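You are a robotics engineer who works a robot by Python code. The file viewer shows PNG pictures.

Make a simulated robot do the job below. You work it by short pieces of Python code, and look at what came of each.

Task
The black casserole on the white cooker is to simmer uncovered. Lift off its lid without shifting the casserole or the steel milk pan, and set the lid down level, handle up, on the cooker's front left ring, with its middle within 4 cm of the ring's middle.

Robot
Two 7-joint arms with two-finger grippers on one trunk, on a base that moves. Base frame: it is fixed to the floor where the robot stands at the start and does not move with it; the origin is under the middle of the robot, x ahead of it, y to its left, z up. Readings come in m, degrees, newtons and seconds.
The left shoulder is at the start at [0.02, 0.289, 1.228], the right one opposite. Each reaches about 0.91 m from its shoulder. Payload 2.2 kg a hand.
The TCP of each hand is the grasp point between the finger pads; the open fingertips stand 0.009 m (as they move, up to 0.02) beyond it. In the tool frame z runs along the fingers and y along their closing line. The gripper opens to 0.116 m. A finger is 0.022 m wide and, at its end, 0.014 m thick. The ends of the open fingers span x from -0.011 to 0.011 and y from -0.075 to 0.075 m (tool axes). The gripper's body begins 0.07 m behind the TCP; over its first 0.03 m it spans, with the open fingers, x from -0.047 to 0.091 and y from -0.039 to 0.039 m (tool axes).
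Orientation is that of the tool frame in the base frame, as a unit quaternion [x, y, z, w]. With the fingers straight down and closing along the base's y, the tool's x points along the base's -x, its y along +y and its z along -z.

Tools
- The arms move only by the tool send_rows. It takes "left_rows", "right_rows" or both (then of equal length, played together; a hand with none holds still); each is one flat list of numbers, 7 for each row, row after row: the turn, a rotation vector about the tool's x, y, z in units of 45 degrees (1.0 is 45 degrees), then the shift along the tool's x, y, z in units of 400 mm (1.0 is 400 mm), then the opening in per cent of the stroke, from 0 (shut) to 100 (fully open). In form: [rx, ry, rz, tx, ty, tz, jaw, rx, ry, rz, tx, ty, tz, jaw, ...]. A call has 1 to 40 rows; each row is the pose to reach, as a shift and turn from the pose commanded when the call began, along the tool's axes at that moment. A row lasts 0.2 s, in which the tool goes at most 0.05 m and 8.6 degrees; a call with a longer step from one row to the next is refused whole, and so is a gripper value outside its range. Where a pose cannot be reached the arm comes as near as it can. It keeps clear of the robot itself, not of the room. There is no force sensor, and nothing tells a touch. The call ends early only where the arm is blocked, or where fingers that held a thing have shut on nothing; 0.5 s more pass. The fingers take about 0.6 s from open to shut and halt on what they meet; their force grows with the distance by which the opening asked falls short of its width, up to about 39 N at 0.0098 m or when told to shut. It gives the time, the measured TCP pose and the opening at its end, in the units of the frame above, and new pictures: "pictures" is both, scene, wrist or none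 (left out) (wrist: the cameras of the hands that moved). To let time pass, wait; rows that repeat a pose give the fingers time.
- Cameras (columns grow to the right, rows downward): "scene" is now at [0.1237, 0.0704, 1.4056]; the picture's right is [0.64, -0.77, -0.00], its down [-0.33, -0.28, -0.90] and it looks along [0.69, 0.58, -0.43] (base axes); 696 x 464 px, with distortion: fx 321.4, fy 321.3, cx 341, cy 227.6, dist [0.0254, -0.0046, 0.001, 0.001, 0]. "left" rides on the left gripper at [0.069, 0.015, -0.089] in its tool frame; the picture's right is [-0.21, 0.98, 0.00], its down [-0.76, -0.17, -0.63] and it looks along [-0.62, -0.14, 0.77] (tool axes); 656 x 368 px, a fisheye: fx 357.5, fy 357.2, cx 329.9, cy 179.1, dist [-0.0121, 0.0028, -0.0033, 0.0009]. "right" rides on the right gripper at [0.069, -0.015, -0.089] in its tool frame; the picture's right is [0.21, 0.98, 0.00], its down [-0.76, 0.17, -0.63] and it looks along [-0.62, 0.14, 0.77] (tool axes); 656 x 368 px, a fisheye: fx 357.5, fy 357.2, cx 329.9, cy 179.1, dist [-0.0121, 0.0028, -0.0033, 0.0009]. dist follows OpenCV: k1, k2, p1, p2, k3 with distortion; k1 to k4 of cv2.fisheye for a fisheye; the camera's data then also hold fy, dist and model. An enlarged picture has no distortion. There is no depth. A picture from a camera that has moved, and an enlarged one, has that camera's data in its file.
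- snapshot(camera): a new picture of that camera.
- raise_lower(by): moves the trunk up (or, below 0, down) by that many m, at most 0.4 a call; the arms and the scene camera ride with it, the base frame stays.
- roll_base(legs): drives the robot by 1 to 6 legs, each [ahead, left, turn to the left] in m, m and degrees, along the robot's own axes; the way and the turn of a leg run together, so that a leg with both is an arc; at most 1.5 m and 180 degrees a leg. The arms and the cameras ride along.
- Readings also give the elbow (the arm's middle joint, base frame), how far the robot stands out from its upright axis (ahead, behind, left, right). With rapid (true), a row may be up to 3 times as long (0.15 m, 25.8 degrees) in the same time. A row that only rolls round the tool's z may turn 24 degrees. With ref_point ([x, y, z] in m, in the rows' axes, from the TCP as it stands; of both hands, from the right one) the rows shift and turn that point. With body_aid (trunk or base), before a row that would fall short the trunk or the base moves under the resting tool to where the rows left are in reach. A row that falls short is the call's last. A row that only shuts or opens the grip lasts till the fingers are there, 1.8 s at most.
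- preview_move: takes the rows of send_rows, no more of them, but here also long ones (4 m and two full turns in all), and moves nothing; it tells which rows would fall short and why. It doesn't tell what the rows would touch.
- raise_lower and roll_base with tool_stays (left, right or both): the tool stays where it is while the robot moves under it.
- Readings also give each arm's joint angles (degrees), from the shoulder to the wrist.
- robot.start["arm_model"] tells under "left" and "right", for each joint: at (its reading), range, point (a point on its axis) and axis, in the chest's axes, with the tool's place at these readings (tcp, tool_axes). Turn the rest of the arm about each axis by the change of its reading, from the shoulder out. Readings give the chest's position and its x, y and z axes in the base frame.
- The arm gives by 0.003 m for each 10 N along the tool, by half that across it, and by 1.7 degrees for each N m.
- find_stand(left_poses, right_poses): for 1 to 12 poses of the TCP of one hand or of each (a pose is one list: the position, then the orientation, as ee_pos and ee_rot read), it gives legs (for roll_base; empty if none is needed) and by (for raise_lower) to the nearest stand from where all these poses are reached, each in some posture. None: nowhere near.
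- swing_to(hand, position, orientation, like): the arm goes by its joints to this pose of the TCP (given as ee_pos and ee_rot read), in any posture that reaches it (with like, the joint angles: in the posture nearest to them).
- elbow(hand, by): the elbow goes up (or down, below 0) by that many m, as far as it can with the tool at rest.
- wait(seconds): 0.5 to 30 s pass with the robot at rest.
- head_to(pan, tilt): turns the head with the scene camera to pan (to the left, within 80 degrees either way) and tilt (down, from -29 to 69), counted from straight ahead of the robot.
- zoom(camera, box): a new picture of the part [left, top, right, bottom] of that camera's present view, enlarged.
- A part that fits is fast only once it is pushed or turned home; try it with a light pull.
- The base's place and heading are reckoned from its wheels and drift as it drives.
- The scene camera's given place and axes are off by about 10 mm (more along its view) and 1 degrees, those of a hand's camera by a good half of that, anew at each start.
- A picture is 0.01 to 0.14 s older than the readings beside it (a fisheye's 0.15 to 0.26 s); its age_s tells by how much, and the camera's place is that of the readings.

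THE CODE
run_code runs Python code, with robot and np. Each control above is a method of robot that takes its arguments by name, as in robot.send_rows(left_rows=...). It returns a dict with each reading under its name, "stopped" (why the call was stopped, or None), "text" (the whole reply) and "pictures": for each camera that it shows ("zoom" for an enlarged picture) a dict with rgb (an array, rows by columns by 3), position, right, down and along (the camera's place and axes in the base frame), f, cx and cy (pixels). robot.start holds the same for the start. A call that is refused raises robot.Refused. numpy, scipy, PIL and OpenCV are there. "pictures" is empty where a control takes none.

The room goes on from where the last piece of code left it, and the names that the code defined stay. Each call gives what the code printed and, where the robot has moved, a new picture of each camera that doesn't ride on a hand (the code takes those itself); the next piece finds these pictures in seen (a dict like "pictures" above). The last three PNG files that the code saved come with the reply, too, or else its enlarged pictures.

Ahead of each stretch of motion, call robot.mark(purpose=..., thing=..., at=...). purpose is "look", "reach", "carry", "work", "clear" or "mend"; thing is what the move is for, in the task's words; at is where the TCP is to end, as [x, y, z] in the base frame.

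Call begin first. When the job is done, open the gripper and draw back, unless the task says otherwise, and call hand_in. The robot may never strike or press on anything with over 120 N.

Request:
begin()

```text
The code runs in /workdir/runs/start0.
clock: 0.0
left_ee_pos: [0.3959, 0.5232, 1.2831]
left_ee_rot: [0.001, 1.0, 0.001, 0.0]
left_grip_width: 0.1147
left_joint angles: [156.5, -8.0, -50.5, 96.7, 23.8, -74.8, -53.4]
left_elbow: [0.1826, 0.2596, 1.5525]
right_ee_pos: [0.3278, 0.0187, 1.2186]
right_ee_rot: [0.0, 1.0, -0.001, -0.001]
right_grip_width: 0.1145
right_joint angles: [167.4, -8.9, 45.8, 105.3, -3.4, -59.6, 48.1]
right_elbow: [0.1207, -0.2077, 1.5703]
trunk travel left (down, up): [-0.371, 0.119]
robot x, y, heading: [0.0011, 0.0001, 0.1]
stands out: [0.45, 0.275, 0.599, 0.351]
chest position: [0.003, 0.0029, 1.2272]
chest axes: [[1.0, 0.0, -0.0028], [0.0, 1.0, -0.0022], [0.0028, 0.0022, 1.0]]
head pan, tilt: [39.6, 25.4]
at 0 s; pictures: scene
```

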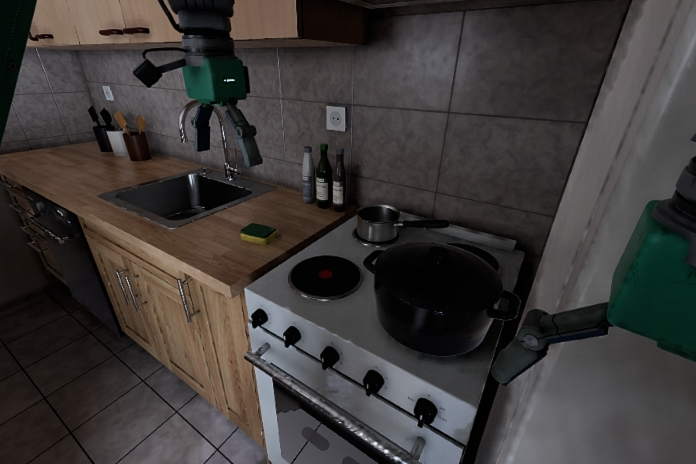

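```python
import cv2, json
from PIL import Image
print({k:(v if k not in('pictures',) else None) for k,v in robot.start.items()})
s=robot.start['pictures']['scene']
print({k:v for k,v in s.items() if k!='rgb'})
def bright(rgb,g=0.55):
    return (255*(rgb/255.)**g).astype(np.uint8)
z=robot.zoom(camera='scene',box=[350,210,540,370])
z1=z['pictures']['zoom'];print({k:v for k,v in z1.items() if k!='rgb'}, z1['rgb'].shape)
Image.fromarray(bright(z1['rgb'])).save('z1.png')
z=robot.zoom(camera='scene',box=[230,180,540,464])
z2=z['pictures']['zoom'];print({k:v for k,v in z2.items() if k!='rgb'}, z2['rgb'].shape)
Image.fromarray(bright(z2['rgb'])).save('z2.png')
```

```text
{'stopped': None, 'text': 'clock: 0.0\nleft_ee_pos: [0.3959, 0.5232, 1.2831]\nleft_ee_rot: [0.001, 1.0, 0.001, 0.0]\nleft_grip_width: 0.1147\nleft_joint angles: [156.5, -8.0, -50.5, 96.7, 23.8, -74.8, -53.4]\nleft_elbow: [0.1826, 0.2596, 1.5525]\nright_ee_pos: [0.3278, 0.0187, 1.2186]\nright_ee_rot: [0.0, 1.0, -0.001, -0.001]\nright_grip_width: 0.1145\nright_joint angles: [167.4, -8.9, 45.8, 105.3, -3.4, -59.6, 48.1]\nright_elbow: [0.1207, -0.2077, 1.5703]\ntrunk travel left (down, up): [-0.371, 0.119]\nrobot x, y, heading: [0.0011, 0.0001, 0.1]\nstands out: [0.45, 0.275, 0.599, 0.351]\nchest position: [0.003, 0.0029, 1.2272]\nchest axes: [[1.0, 0.0, -0.0028], [0.0, 1.0, -0.0022], [0.0028, 0.0022, 1.0]]\nhead pan, tilt: [39.6, 25.4]', 'clock': 0.0, 'left_ee_pos': [0.3959, 0.5232, 1.2831], 'left_ee_rot': [0.001, 1.0, 0.001, 0.0], 'left_grip_width': 0.1147, 'left_joint angles': [156.5, -8.0, -50.5, 96.7, 23.8, -74.8, -53.4], 'left_elbow': [0.1826, 0.2596, 1.5525], 'right_ee_pos': [0.3278, 0.0187, 1.2186], 'right_ee_rot': [0.0, 1.0, -0.001, -0.001], 'right_grip_width': 0.1145, 'right_joint angles': [167.4, -8.9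, 45.8, 105.3, -3.4, -59.6, 48.1], 'right_elbow': [0.1207, -0.2077, 1.5703], 'trunk travel left (down, up)': [-0.371, 0.119], 'robot x, y, heading': [0.0011, 0.0001, 0.1], 'stands out': [0.45, 0.275, 0.599, 0.351], 'chest position': [0.003, 0.0029, 1.2272], 'chest axes': [[1.0, 0.0, -0.0028], [0.0, 1.0, -0.0022], [0.0028, 0.0022, 1.0]], 'head pan, tilt': [39.6, 25.4], 'pictures': None, 'arm_model': {'left': {'at': [156.46, -8.02, -50.46, 96.67, 23.83, -74.78, -53.38], 'range': [[-66.0, 170.0], [-23.0, 147.0], [-147.0, 147.0], [2.0, 144.0], [-164.0, 164.0], [-115.0, 115.0], [-172.0, 172.0]], 'point': [[0.0165, 0.2129, 0.0016], [0.0165, 0.2859, 0.0017], [0.0594, 0.2704, 0.1009], [0.1791, 0.2582, 0.3277], [0.2557, 0.34, 0.3278], [0.3875, 0.5171, 0.2692], [0.3878, 0.5173, 0.2142]], 'axis': [[0.0, -1.0, -0.0022], [-0.9179, -0.0009, 0.3967], [-0.3929, 0.1416, -0.9086], [-0.6726, 0.6295, 0.3889], [-0.5772, -0.7752, 0.2566], [0.8024, -0.5968, 0.0018], [-0.0051, -0.0038, 1.0]], 'slides': [False, False, False, False, False, False, False], 'tcp': [0.3886, 0.5179, 0.0616], 'tool_axes': [[-1.0, 0.0004, -0.0051], [0.0004, 1.0, 0.0038], [0.0051, 0.0038, -1.0]]}, 'right': {'at': [167.44, -8.87, 45.83, 105.28, -3.43, -59.58, 48.15], 'range': [[-66.0, 170.0], [-23.0, 147.0], [-147.0, 147.0], [2.0, 144.0], [-164.0, 164.0], [-115.0, 115.0], [-172.0, 172.0]], 'point': [[0.0165, -0.2183, 0.0006], [0.0165, -0.2913, 0.0004], [0.0397, -0.2747, 0.1059], [0.1142, -0.2137, 0.3438], [0.1882, -0.134, 0.3169], [0.3202, 0.0131, 0.2023], [0.3204, 0.0133, 0.1473]], 'axis': [[0.0, -1.0, -0.0022], [0.9767, 0.0005, -0.2146], [0.212, 0.1521, 0.9653], [-0.7236, 0.6883, 0.0505], [0.5777, 0.6441, -0.5015], [0.7449, -0.6671, 0.0012], [0.0047, 0.0034, -1.0]], 'slides': [False, False, False, False, False, False, False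], 'tcp': [0.3211, 0.0138, -0.0053], 'tool_axes': [[-1.0, -0.0001, -0.0047], [-0.0001, 1.0, 0.0034], [0.0047, 0.0034, -1.0]]}}}
{'position': array([0.1237, 0.0704, 1.4056]), 'right': array([ 6.375e-01, -7.705e-01, -1.000e-04]), 'down': array([-0.3326, -0.2751, -0.9021]), 'along': array([ 0.695 ,  0.5751, -0.4316]), 'f': 321.4, 'cx': 341.0, 'cy': 227.6, 'fy': 321.3, 'dist': array([ 0.0254, -0.0046,  0.001 ,  0.001 ,  0.    ]), 'model': 'radial', 'age_s': 0.037}
{'position': array([0.1237, 0.0704, 1.4056]), 'right': array([ 6.375e-01, -7.705e-01, -1.000e-04]), 'down': array([-0.3326, -0.2751, -0.9021]), 'along': array([ 0.695 ,  0.5751, -0.4316]), 'f': 928.3, 'cx': 50.8, 'cy': 50.7, 'age_s': 0.037} (460, 696, 3)
{'position': array([0.1237, 0.0704, 1.4056]), 'right': array([ 6.375e-01, -7.705e-01, -1.000e-04]), 'down': array([-0.3326, -0.2751, -0.9021]), 'along': array([ 0.695 ,  0.5751, -0.4316]), 'f': 526.7, 'cx': 277.3, 'cy': 77.8, 'age_s': 0.037} (460, 696, 3)
at 0 s; pictures: z1.png, z2.png
```

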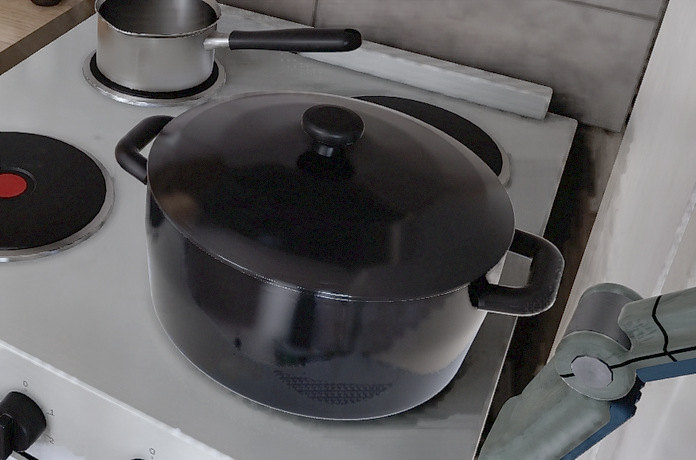

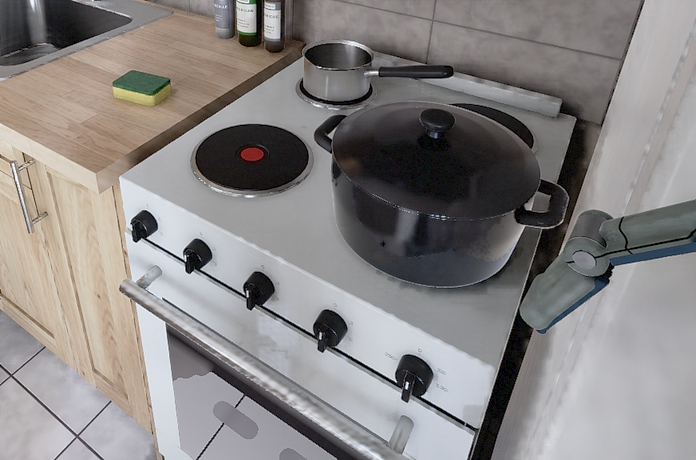

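```python
L0=robot.snapshot(camera='left')['pictures']['left']
R0=robot.snapshot(camera='right')['pictures']['right']
S0=robot.snapshot(camera='scene')['pictures']['scene']
for n,p in (('L0',L0),('R0',R0),('S0',S0)):
    print(n,{k:v for k,v in p.items() if k!='rgb'})
    Image.fromarray(bright(p['rgb'],0.7)).resize((p['rgb'].shape[1]*2,p['rgb'].shape[0]*2),Image.LANCZOS).save(n+'.png')
```

```text
L0 {'position': array([0.3272, 0.5365, 1.3709]), 'right': array([ 0.2151,  0.9766, -0.0011]), 'down': array([ 0.7568, -0.1661,  0.6322]), 'along': array([ 0.6172, -0.1367, -0.7748]), 'f': 357.5, 'cx': 329.9, 'cy': 179.1, 'fy': 357.2, 'dist': array([-0.0121,  0.0028, -0.0033,  0.0009]), 'model': 'fisheye', 'age_s': 0.204}
R0 {'position': array([0.2602, 0.004 , 1.3085]), 'right': array([-0.2143,  0.9768, -0.0011]), 'down': array([0.7559, 0.1664, 0.6332]), 'along': array([ 0.6187,  0.1349, -0.774 ]), 'f': 357.5, 'cx': 329.9, 'cy': 179.1, 'fy': 357.2, 'dist': array([-0.0121,  0.0028, -0.0033,  0.0009]), 'model': 'fisheye', 'age_s': 0.164}
S0 {'position': array([0.1237, 0.0704, 1.4056]), 'right': array([ 6.375e-01, -7.705e-01, -1.000e-04]), 'down': array([-0.3326, -0.2751, -0.9021]), 'along': array([ 0.695 ,  0.5751, -0.4316]), 'f': 321.4, 'cx': 341.0, 'cy': 227.6, 'fy': 321.3, 'dist': array([ 0.0254, -0.0046,  0.001 ,  0.001 ,  0.    ]), 'model': 'radial', 'age_s': 0.037}
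at 0 s; pictures: L0.png, R0.png, S0.png
```

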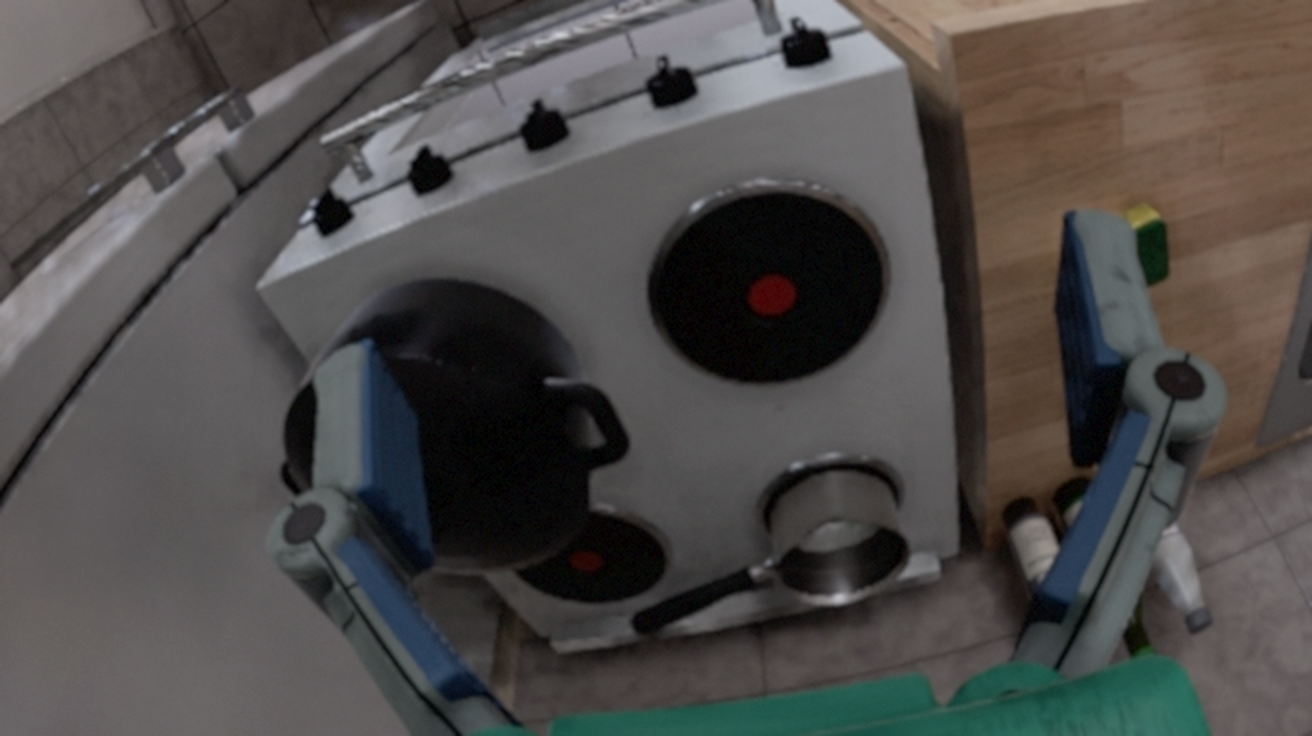

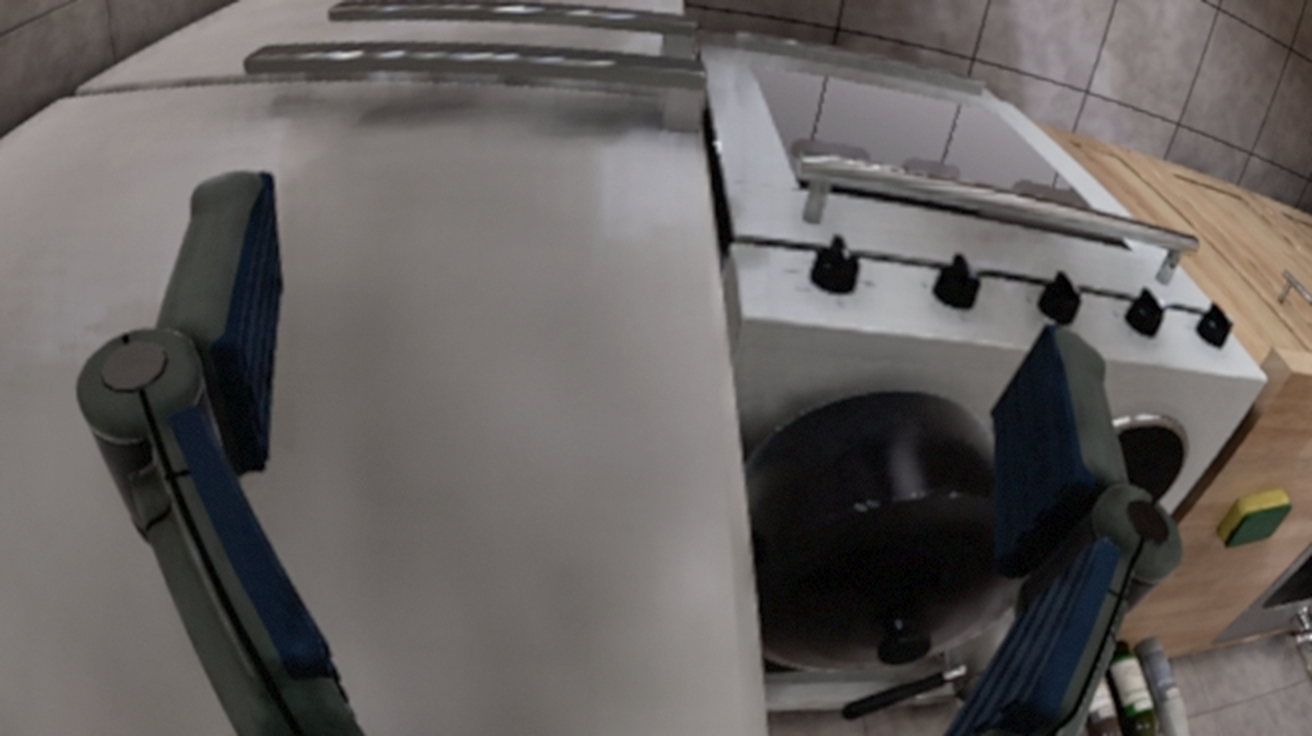

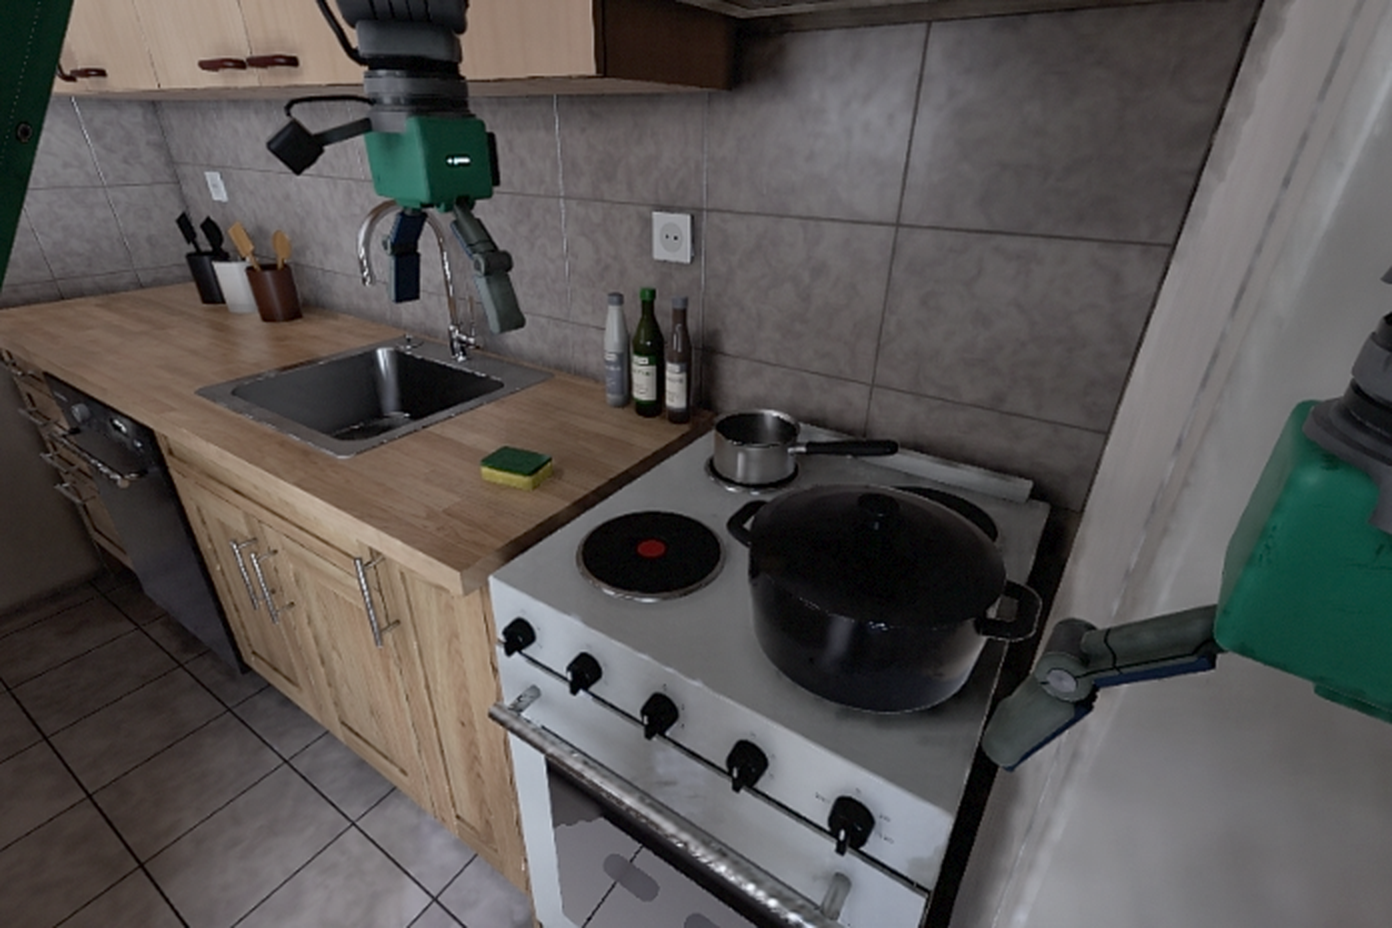

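```python
def ray(p,uv):
    uv=np.array(uv,float).reshape(1,1,2)
    K=np.array([[p['f'],0,p['cx']],[0,p.get('fy',p['f']),p['cy']],[0,0,1]])
    m=p.get('model')
    if m=='fisheye': n=cv2.fisheye.undistortPoints(uv,K,np.array(p['dist'],float)[:4])[0,0]
    elif m=='radial': n=cv2.undistortPoints(uv,K,np.array(p['dist'],float))[0,0]
    else: n=np.array([(uv[0,0,0]-K[0,2])/K[0,0],(uv[0,0,1]-K[1,2])/K[1,1]])
    d=n[0]*np.array(p['right'])+n[1]*np.array(p['down'])+np.array(p['along'])
    return np.array(p['position'],float),d/np.linalg.norm(d)
def proj(p,X):
    X=np.atleast_2d(np.array(X,float))-p['position']
    c=np.stack([X@p['right'],X@p['down'],X@p['along']],1)
    K=np.array([[p['f'],0,p['cx']],[0,p.get('fy',p['f']),p['cy']],[0,0,1]])
    m=p.get('model')
    if m=='fisheye': return cv2.fisheye.projectPoints(c.reshape(-1,1,3),np.zeros(3),np.zeros(3),K,np.array(p['dist'],float)[:4])[0].reshape(-1,2)
    return cv2.projectPoints(c,np.zeros(3),np.zeros(3),K,np.array(p['dist'],float) if m=='radial' else np.zeros(5))[0].reshape(-1,2)
def tri(*obs):
    A=np.zeros((3,3));b=np.zeros(3);rs=[ray(p,uv) for p,uv in obs]
    for o,d in rs:
        M=np.eye(3)-np.outer(d,d);A+=M;b+=M@o
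    X=np.linalg.solve(A,b)
    return X,[float(np.linalg.norm(np.cross(X-o,d))) for o,d in rs]
def onz(p,uv,z):
    o,d=ray(p,uv);return o+d*(z-o[2])/d[2]
np.set_printoptions(precision=4,suppress=True)
print('ring',tri((S0,(325.5,274)),(L0,(385.5,147))))
print('corner FL',tri((S0,(244.5,288)),(L0,(452,32.5)),(R0,(632,189))))
print('corner FR',tri((S0,(476,407)),(L0,(128,144)),(R0,(371,159))))
print('knob',tri((S0,(439.5,251)),(R0,(452,324))))
ZR=robot.zoom(camera='right',box=[370,240,540,360])['pictures']['zoom']
ZL=robot.zoom(camera='left',box=[120,130,330,300])['pictures']['zoom']
ZS=robot.zoom(camera='scene',box=[400,230,480,283])['pictures']['zoom']
for n,p in (('ZR',ZR),('ZL',ZL),('ZS',ZS)):
    print(n,{k:v for k,v in p.items() if k!='rgb'},p['rgb'].shape)
    Image.fromarray(bright(p['rgb'],0.45)).resize((p['rgb'].shape[1]*2,p['rgb'].shape[0]*2),Image.LANCZOS).save(n+'.png')
```

```text
ring (array([0.6384, 0.5523, 0.932 ]), [0.0035940863541279316, 0.0035940863541278185])
corner FL (array([0.4753, 0.6693, 0.9193]), [0.0076045366099731304, 0.0023354964589958, 0.007866913944972563])
corner FR (array([0.5435, 0.1256, 0.9009]), [0.0020348126158309396, 0.003572612763410917, 0.0050231886245397156])
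knob (array([0.6722, 0.2743, 1.0847]), [0.005134741421535249, 0.005134741421535174])
ZR {'position': array([0.2602, 0.004 , 1.3085]), 'right': array([-0.2143,  0.9768, -0.0011]), 'down': array([0.7559, 0.1664, 0.6332]), 'along': array([ 0.6187,  0.1349, -0.774 ]), 'f': 1029.6, 'cx': -117.5, 'cy': -94.5, 'age_s': 0.164} (656, 656, 3)
ZL {'position': array([0.3272, 0.5365, 1.3709]), 'right': array([ 0.2151,  0.9766, -0.0011]), 'down': array([ 0.7568, -0.1661,  0.6322]), 'along': array([ 0.6172, -0.1367, -0.7748]), 'f': 933.4, 'cx': 655.4, 'cy': 212.6, 'age_s': 0.204} (656, 656, 3)
ZS {'position': array([0.1237, 0.0704, 1.4056]), 'right': array([ 0.6375, -0.7705, -0.0001]), 'down': array([-0.3326, -0.2751, -0.9021]), 'along': array([ 0.695 ,  0.5751, -0.4316]), 'f': 2792.0, 'cx': -508.2, 'cy': -20.6, 'age_s': 0.037} (460, 696, 3)
at 0 s; pictures: ZR.png, ZL.png, ZS.png
```

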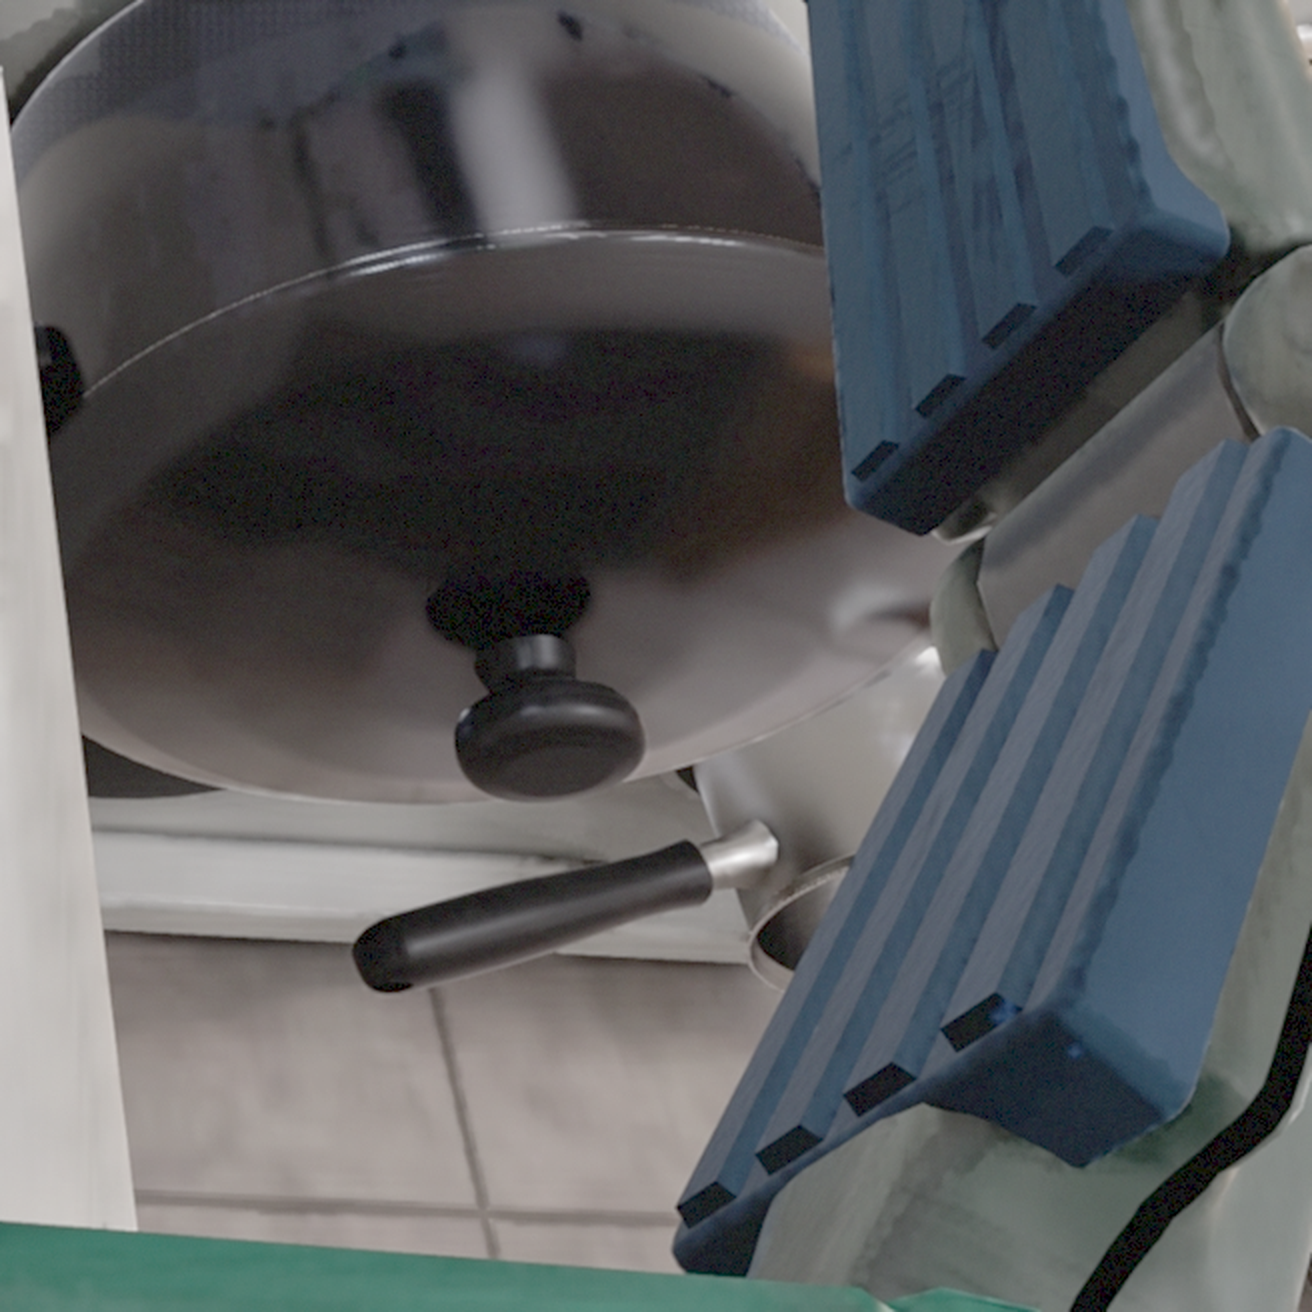

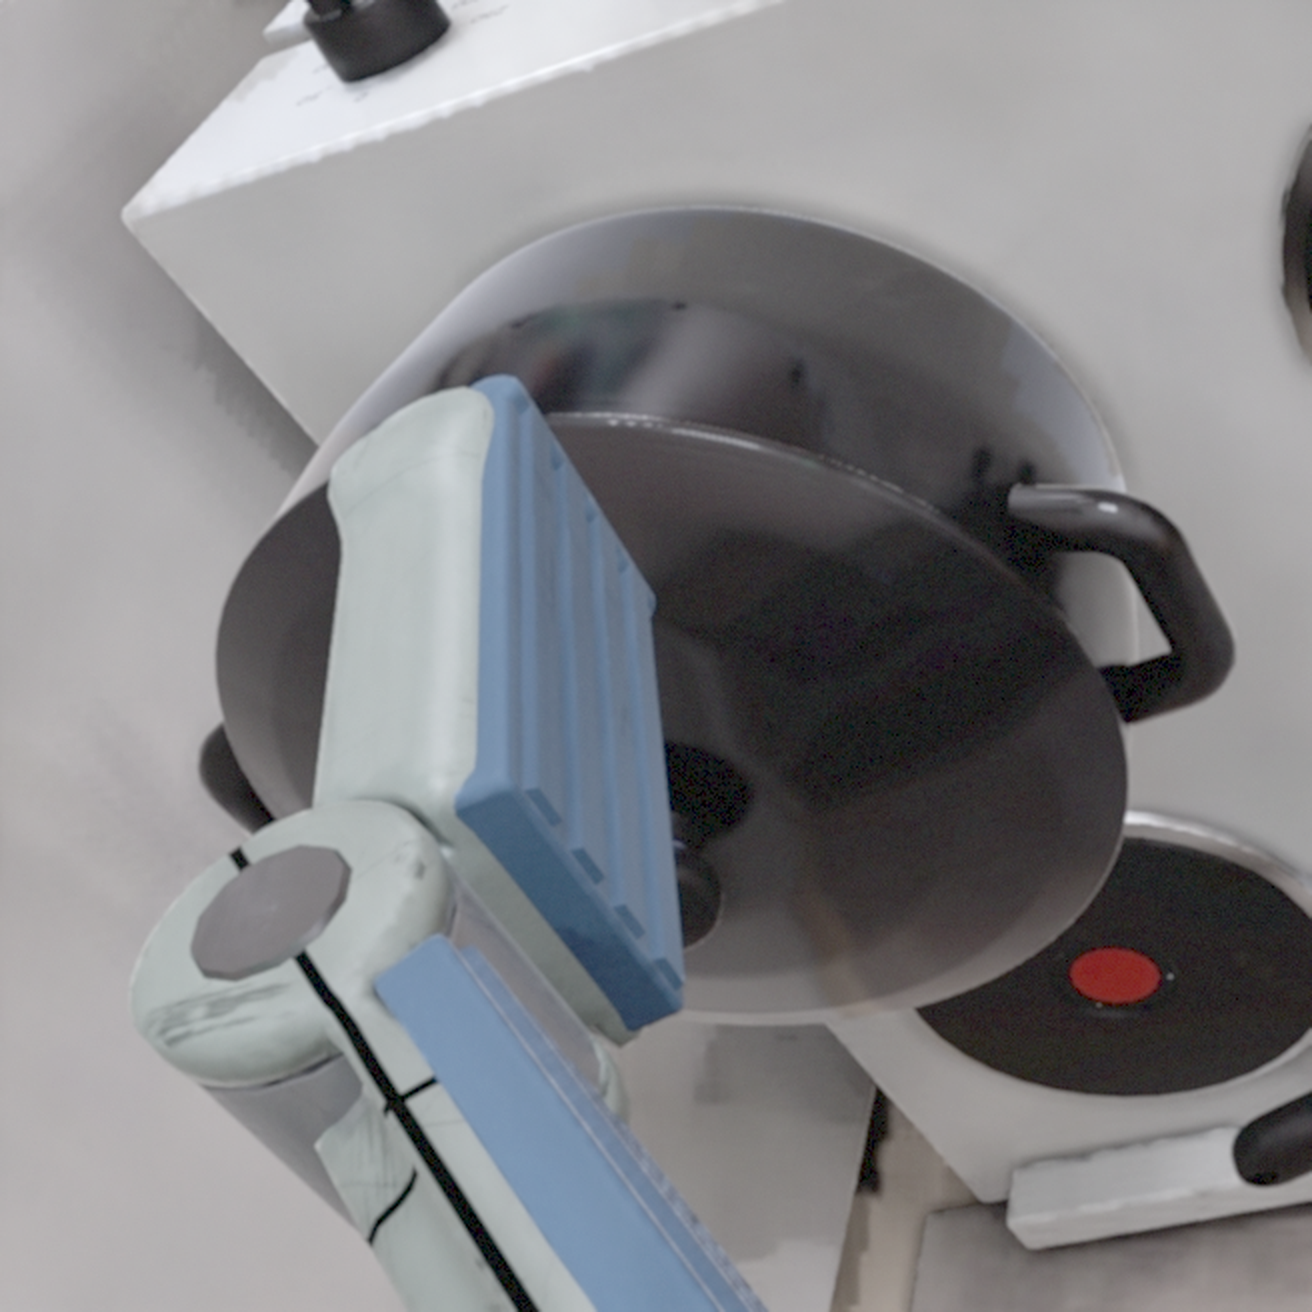

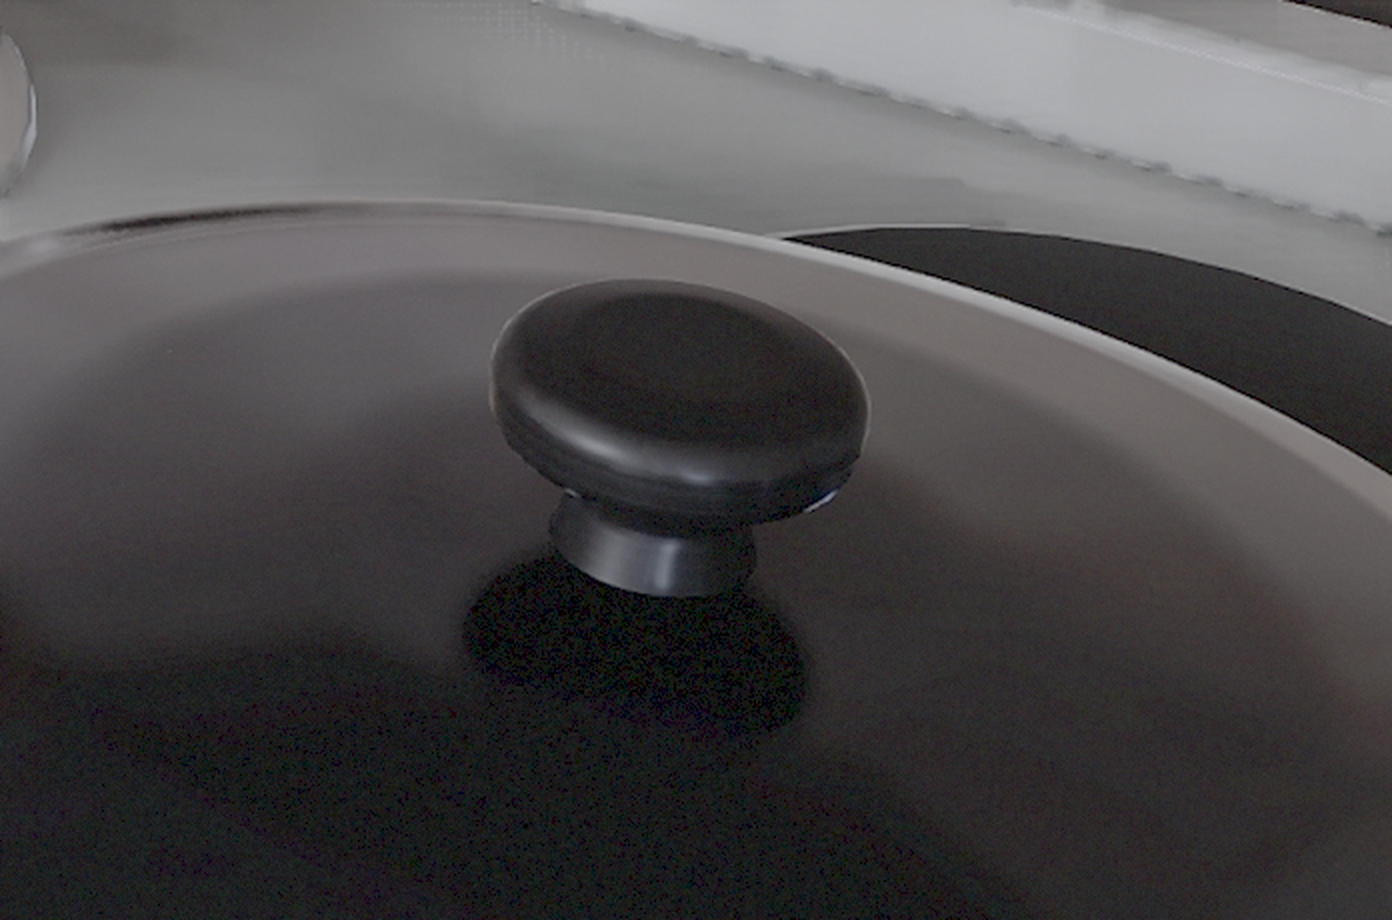

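```python
def zz(cam,box,name,g=0.55,sc=2):
    p=robot.zoom(camera=cam,box=box)['pictures']['zoom']
    Image.fromarray(bright(p['rgb'],g)).resize((p['rgb'].shape[1]*sc,p['rgb'].shape[0]*sc),Image.LANCZOS).save(name+'.png')
    return p
ZL2=zz('left',[300,0,500,200],'ZL2')
ZR2=zz('right',[520,110,656,280],'ZR2')
ZS2=zz('scene',[225,205,395,345],'ZS2')
```

```text
at 0 s; pictures: ZL2.png, ZR2.png, ZS2.png
```

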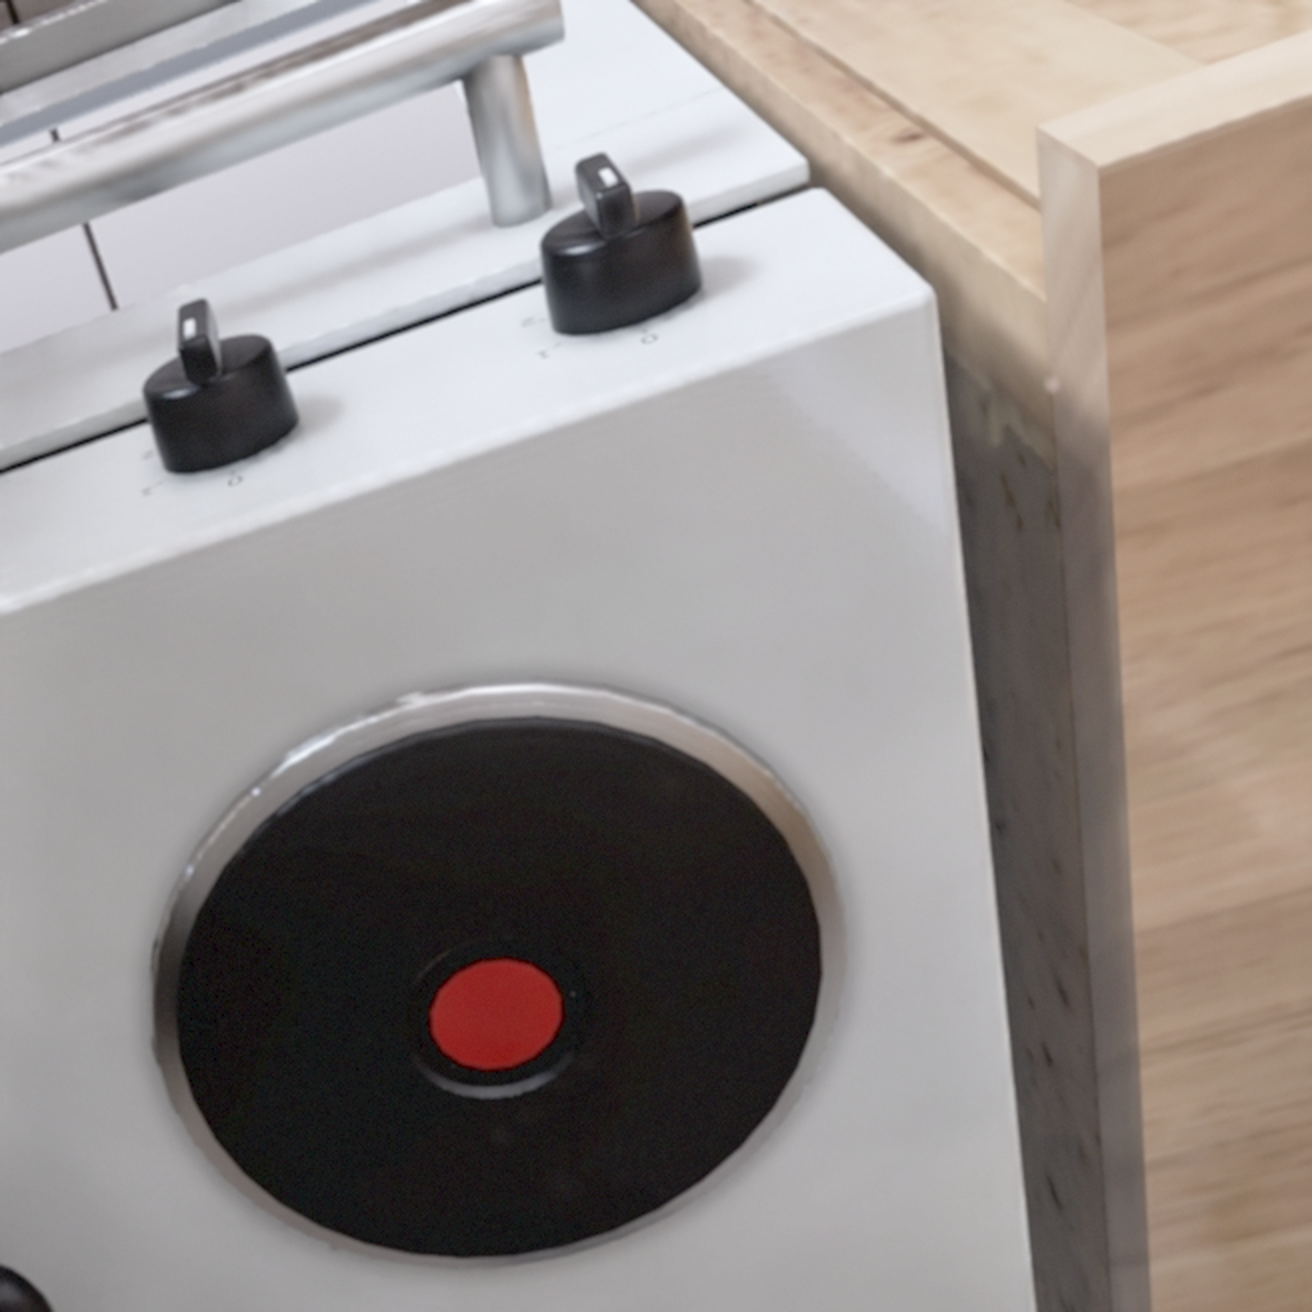

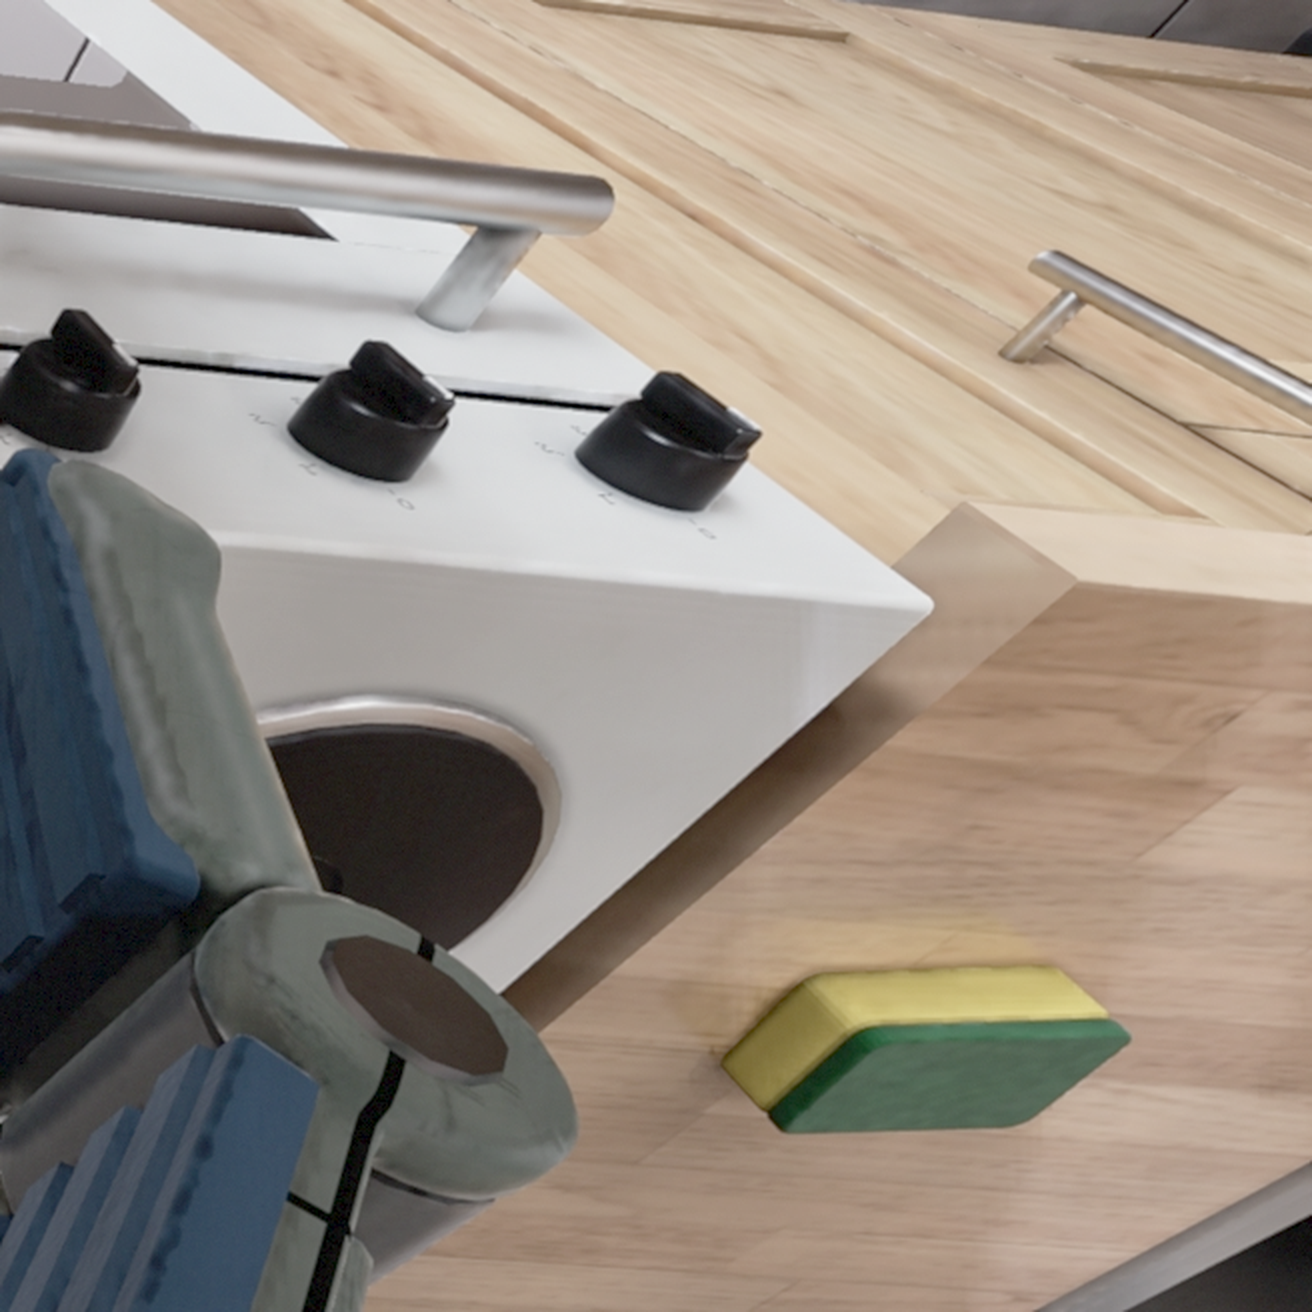

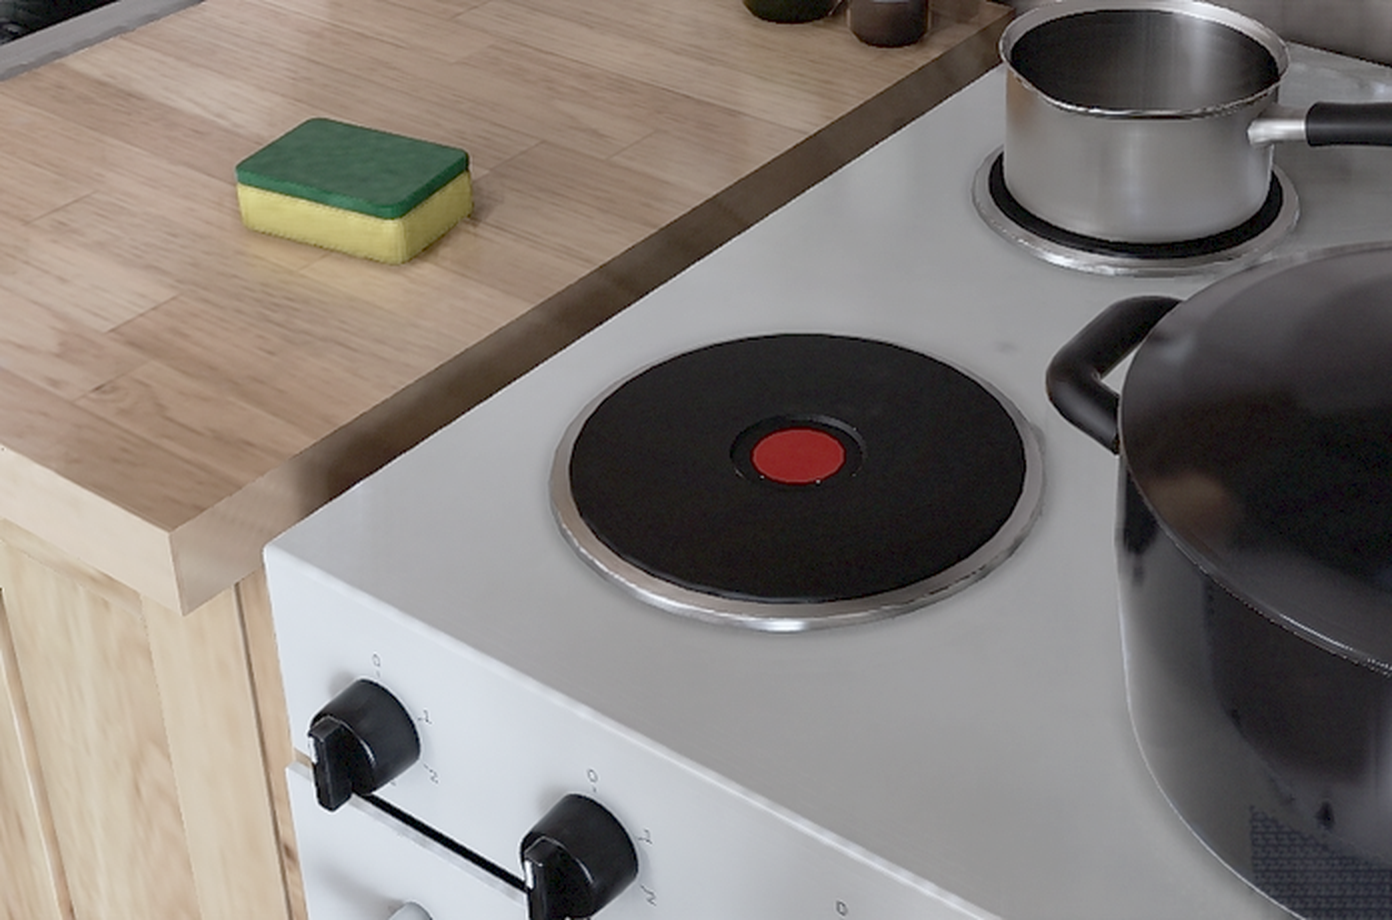

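```python
ZL3=zz('left',[300,190,500,340],'ZL3')
ZR3=zz('right',[350,90,540,250],'ZR3')
ZS3=zz('scene',[330,200,540,440],'ZS3',g=0.5,sc=3)
```

```text
at 0 s; pictures: ZL3.png, ZR3.png
```

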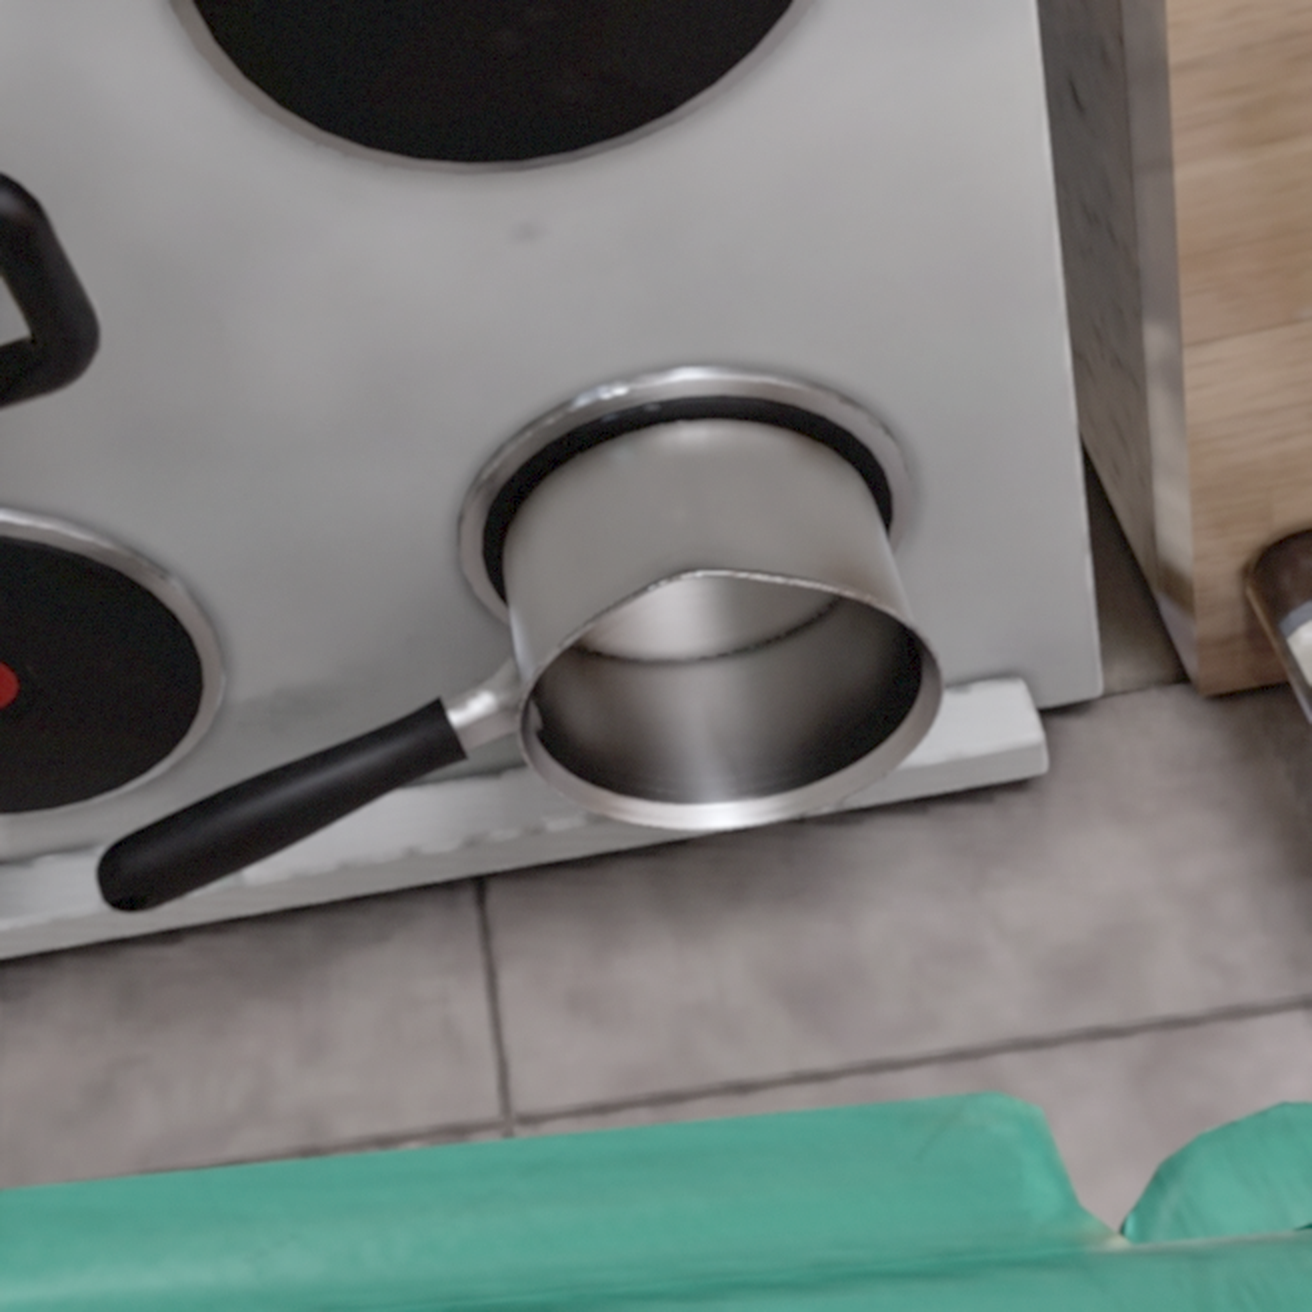

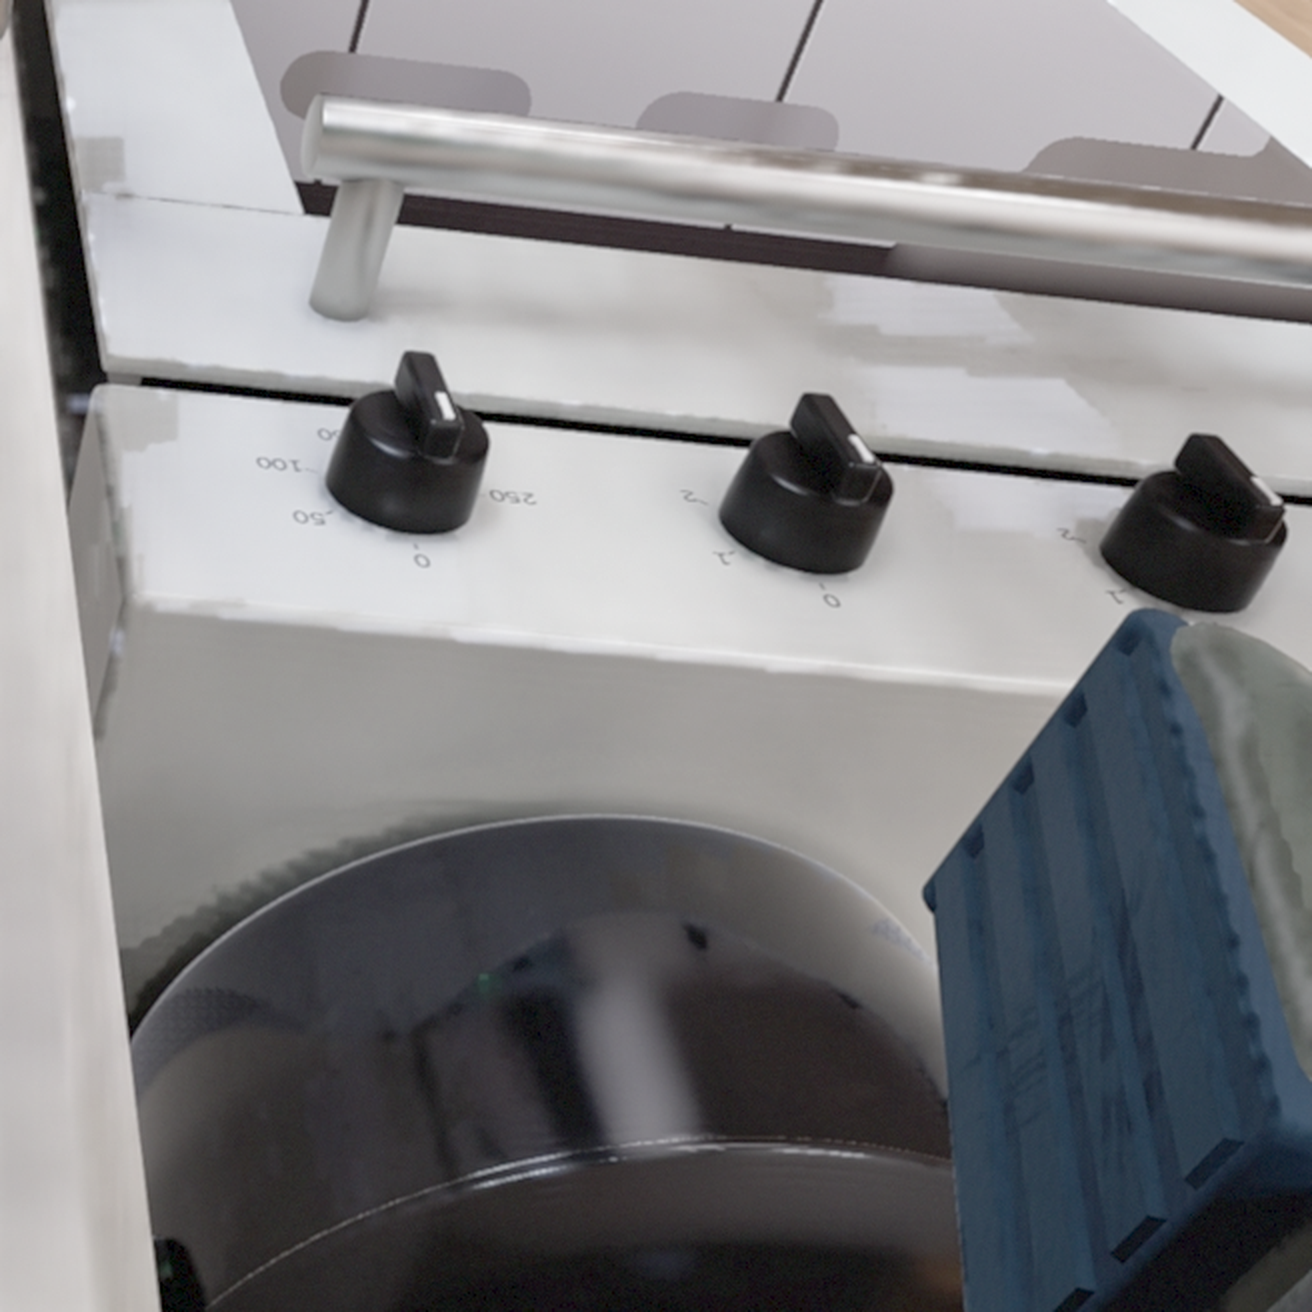

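```python
ZS3=zz('scene',[350,200,540,360],'ZS3',g=0.5,sc=2)
ZS4=zz('scene',[310,330,500,464],'ZS4',g=0.6,sc=2)
ZL4=zz('left',[120,30,300,160],'ZL4')
```

```text
at 0 s; pictures: ZS3.png, ZS4.png, ZL4.png
```

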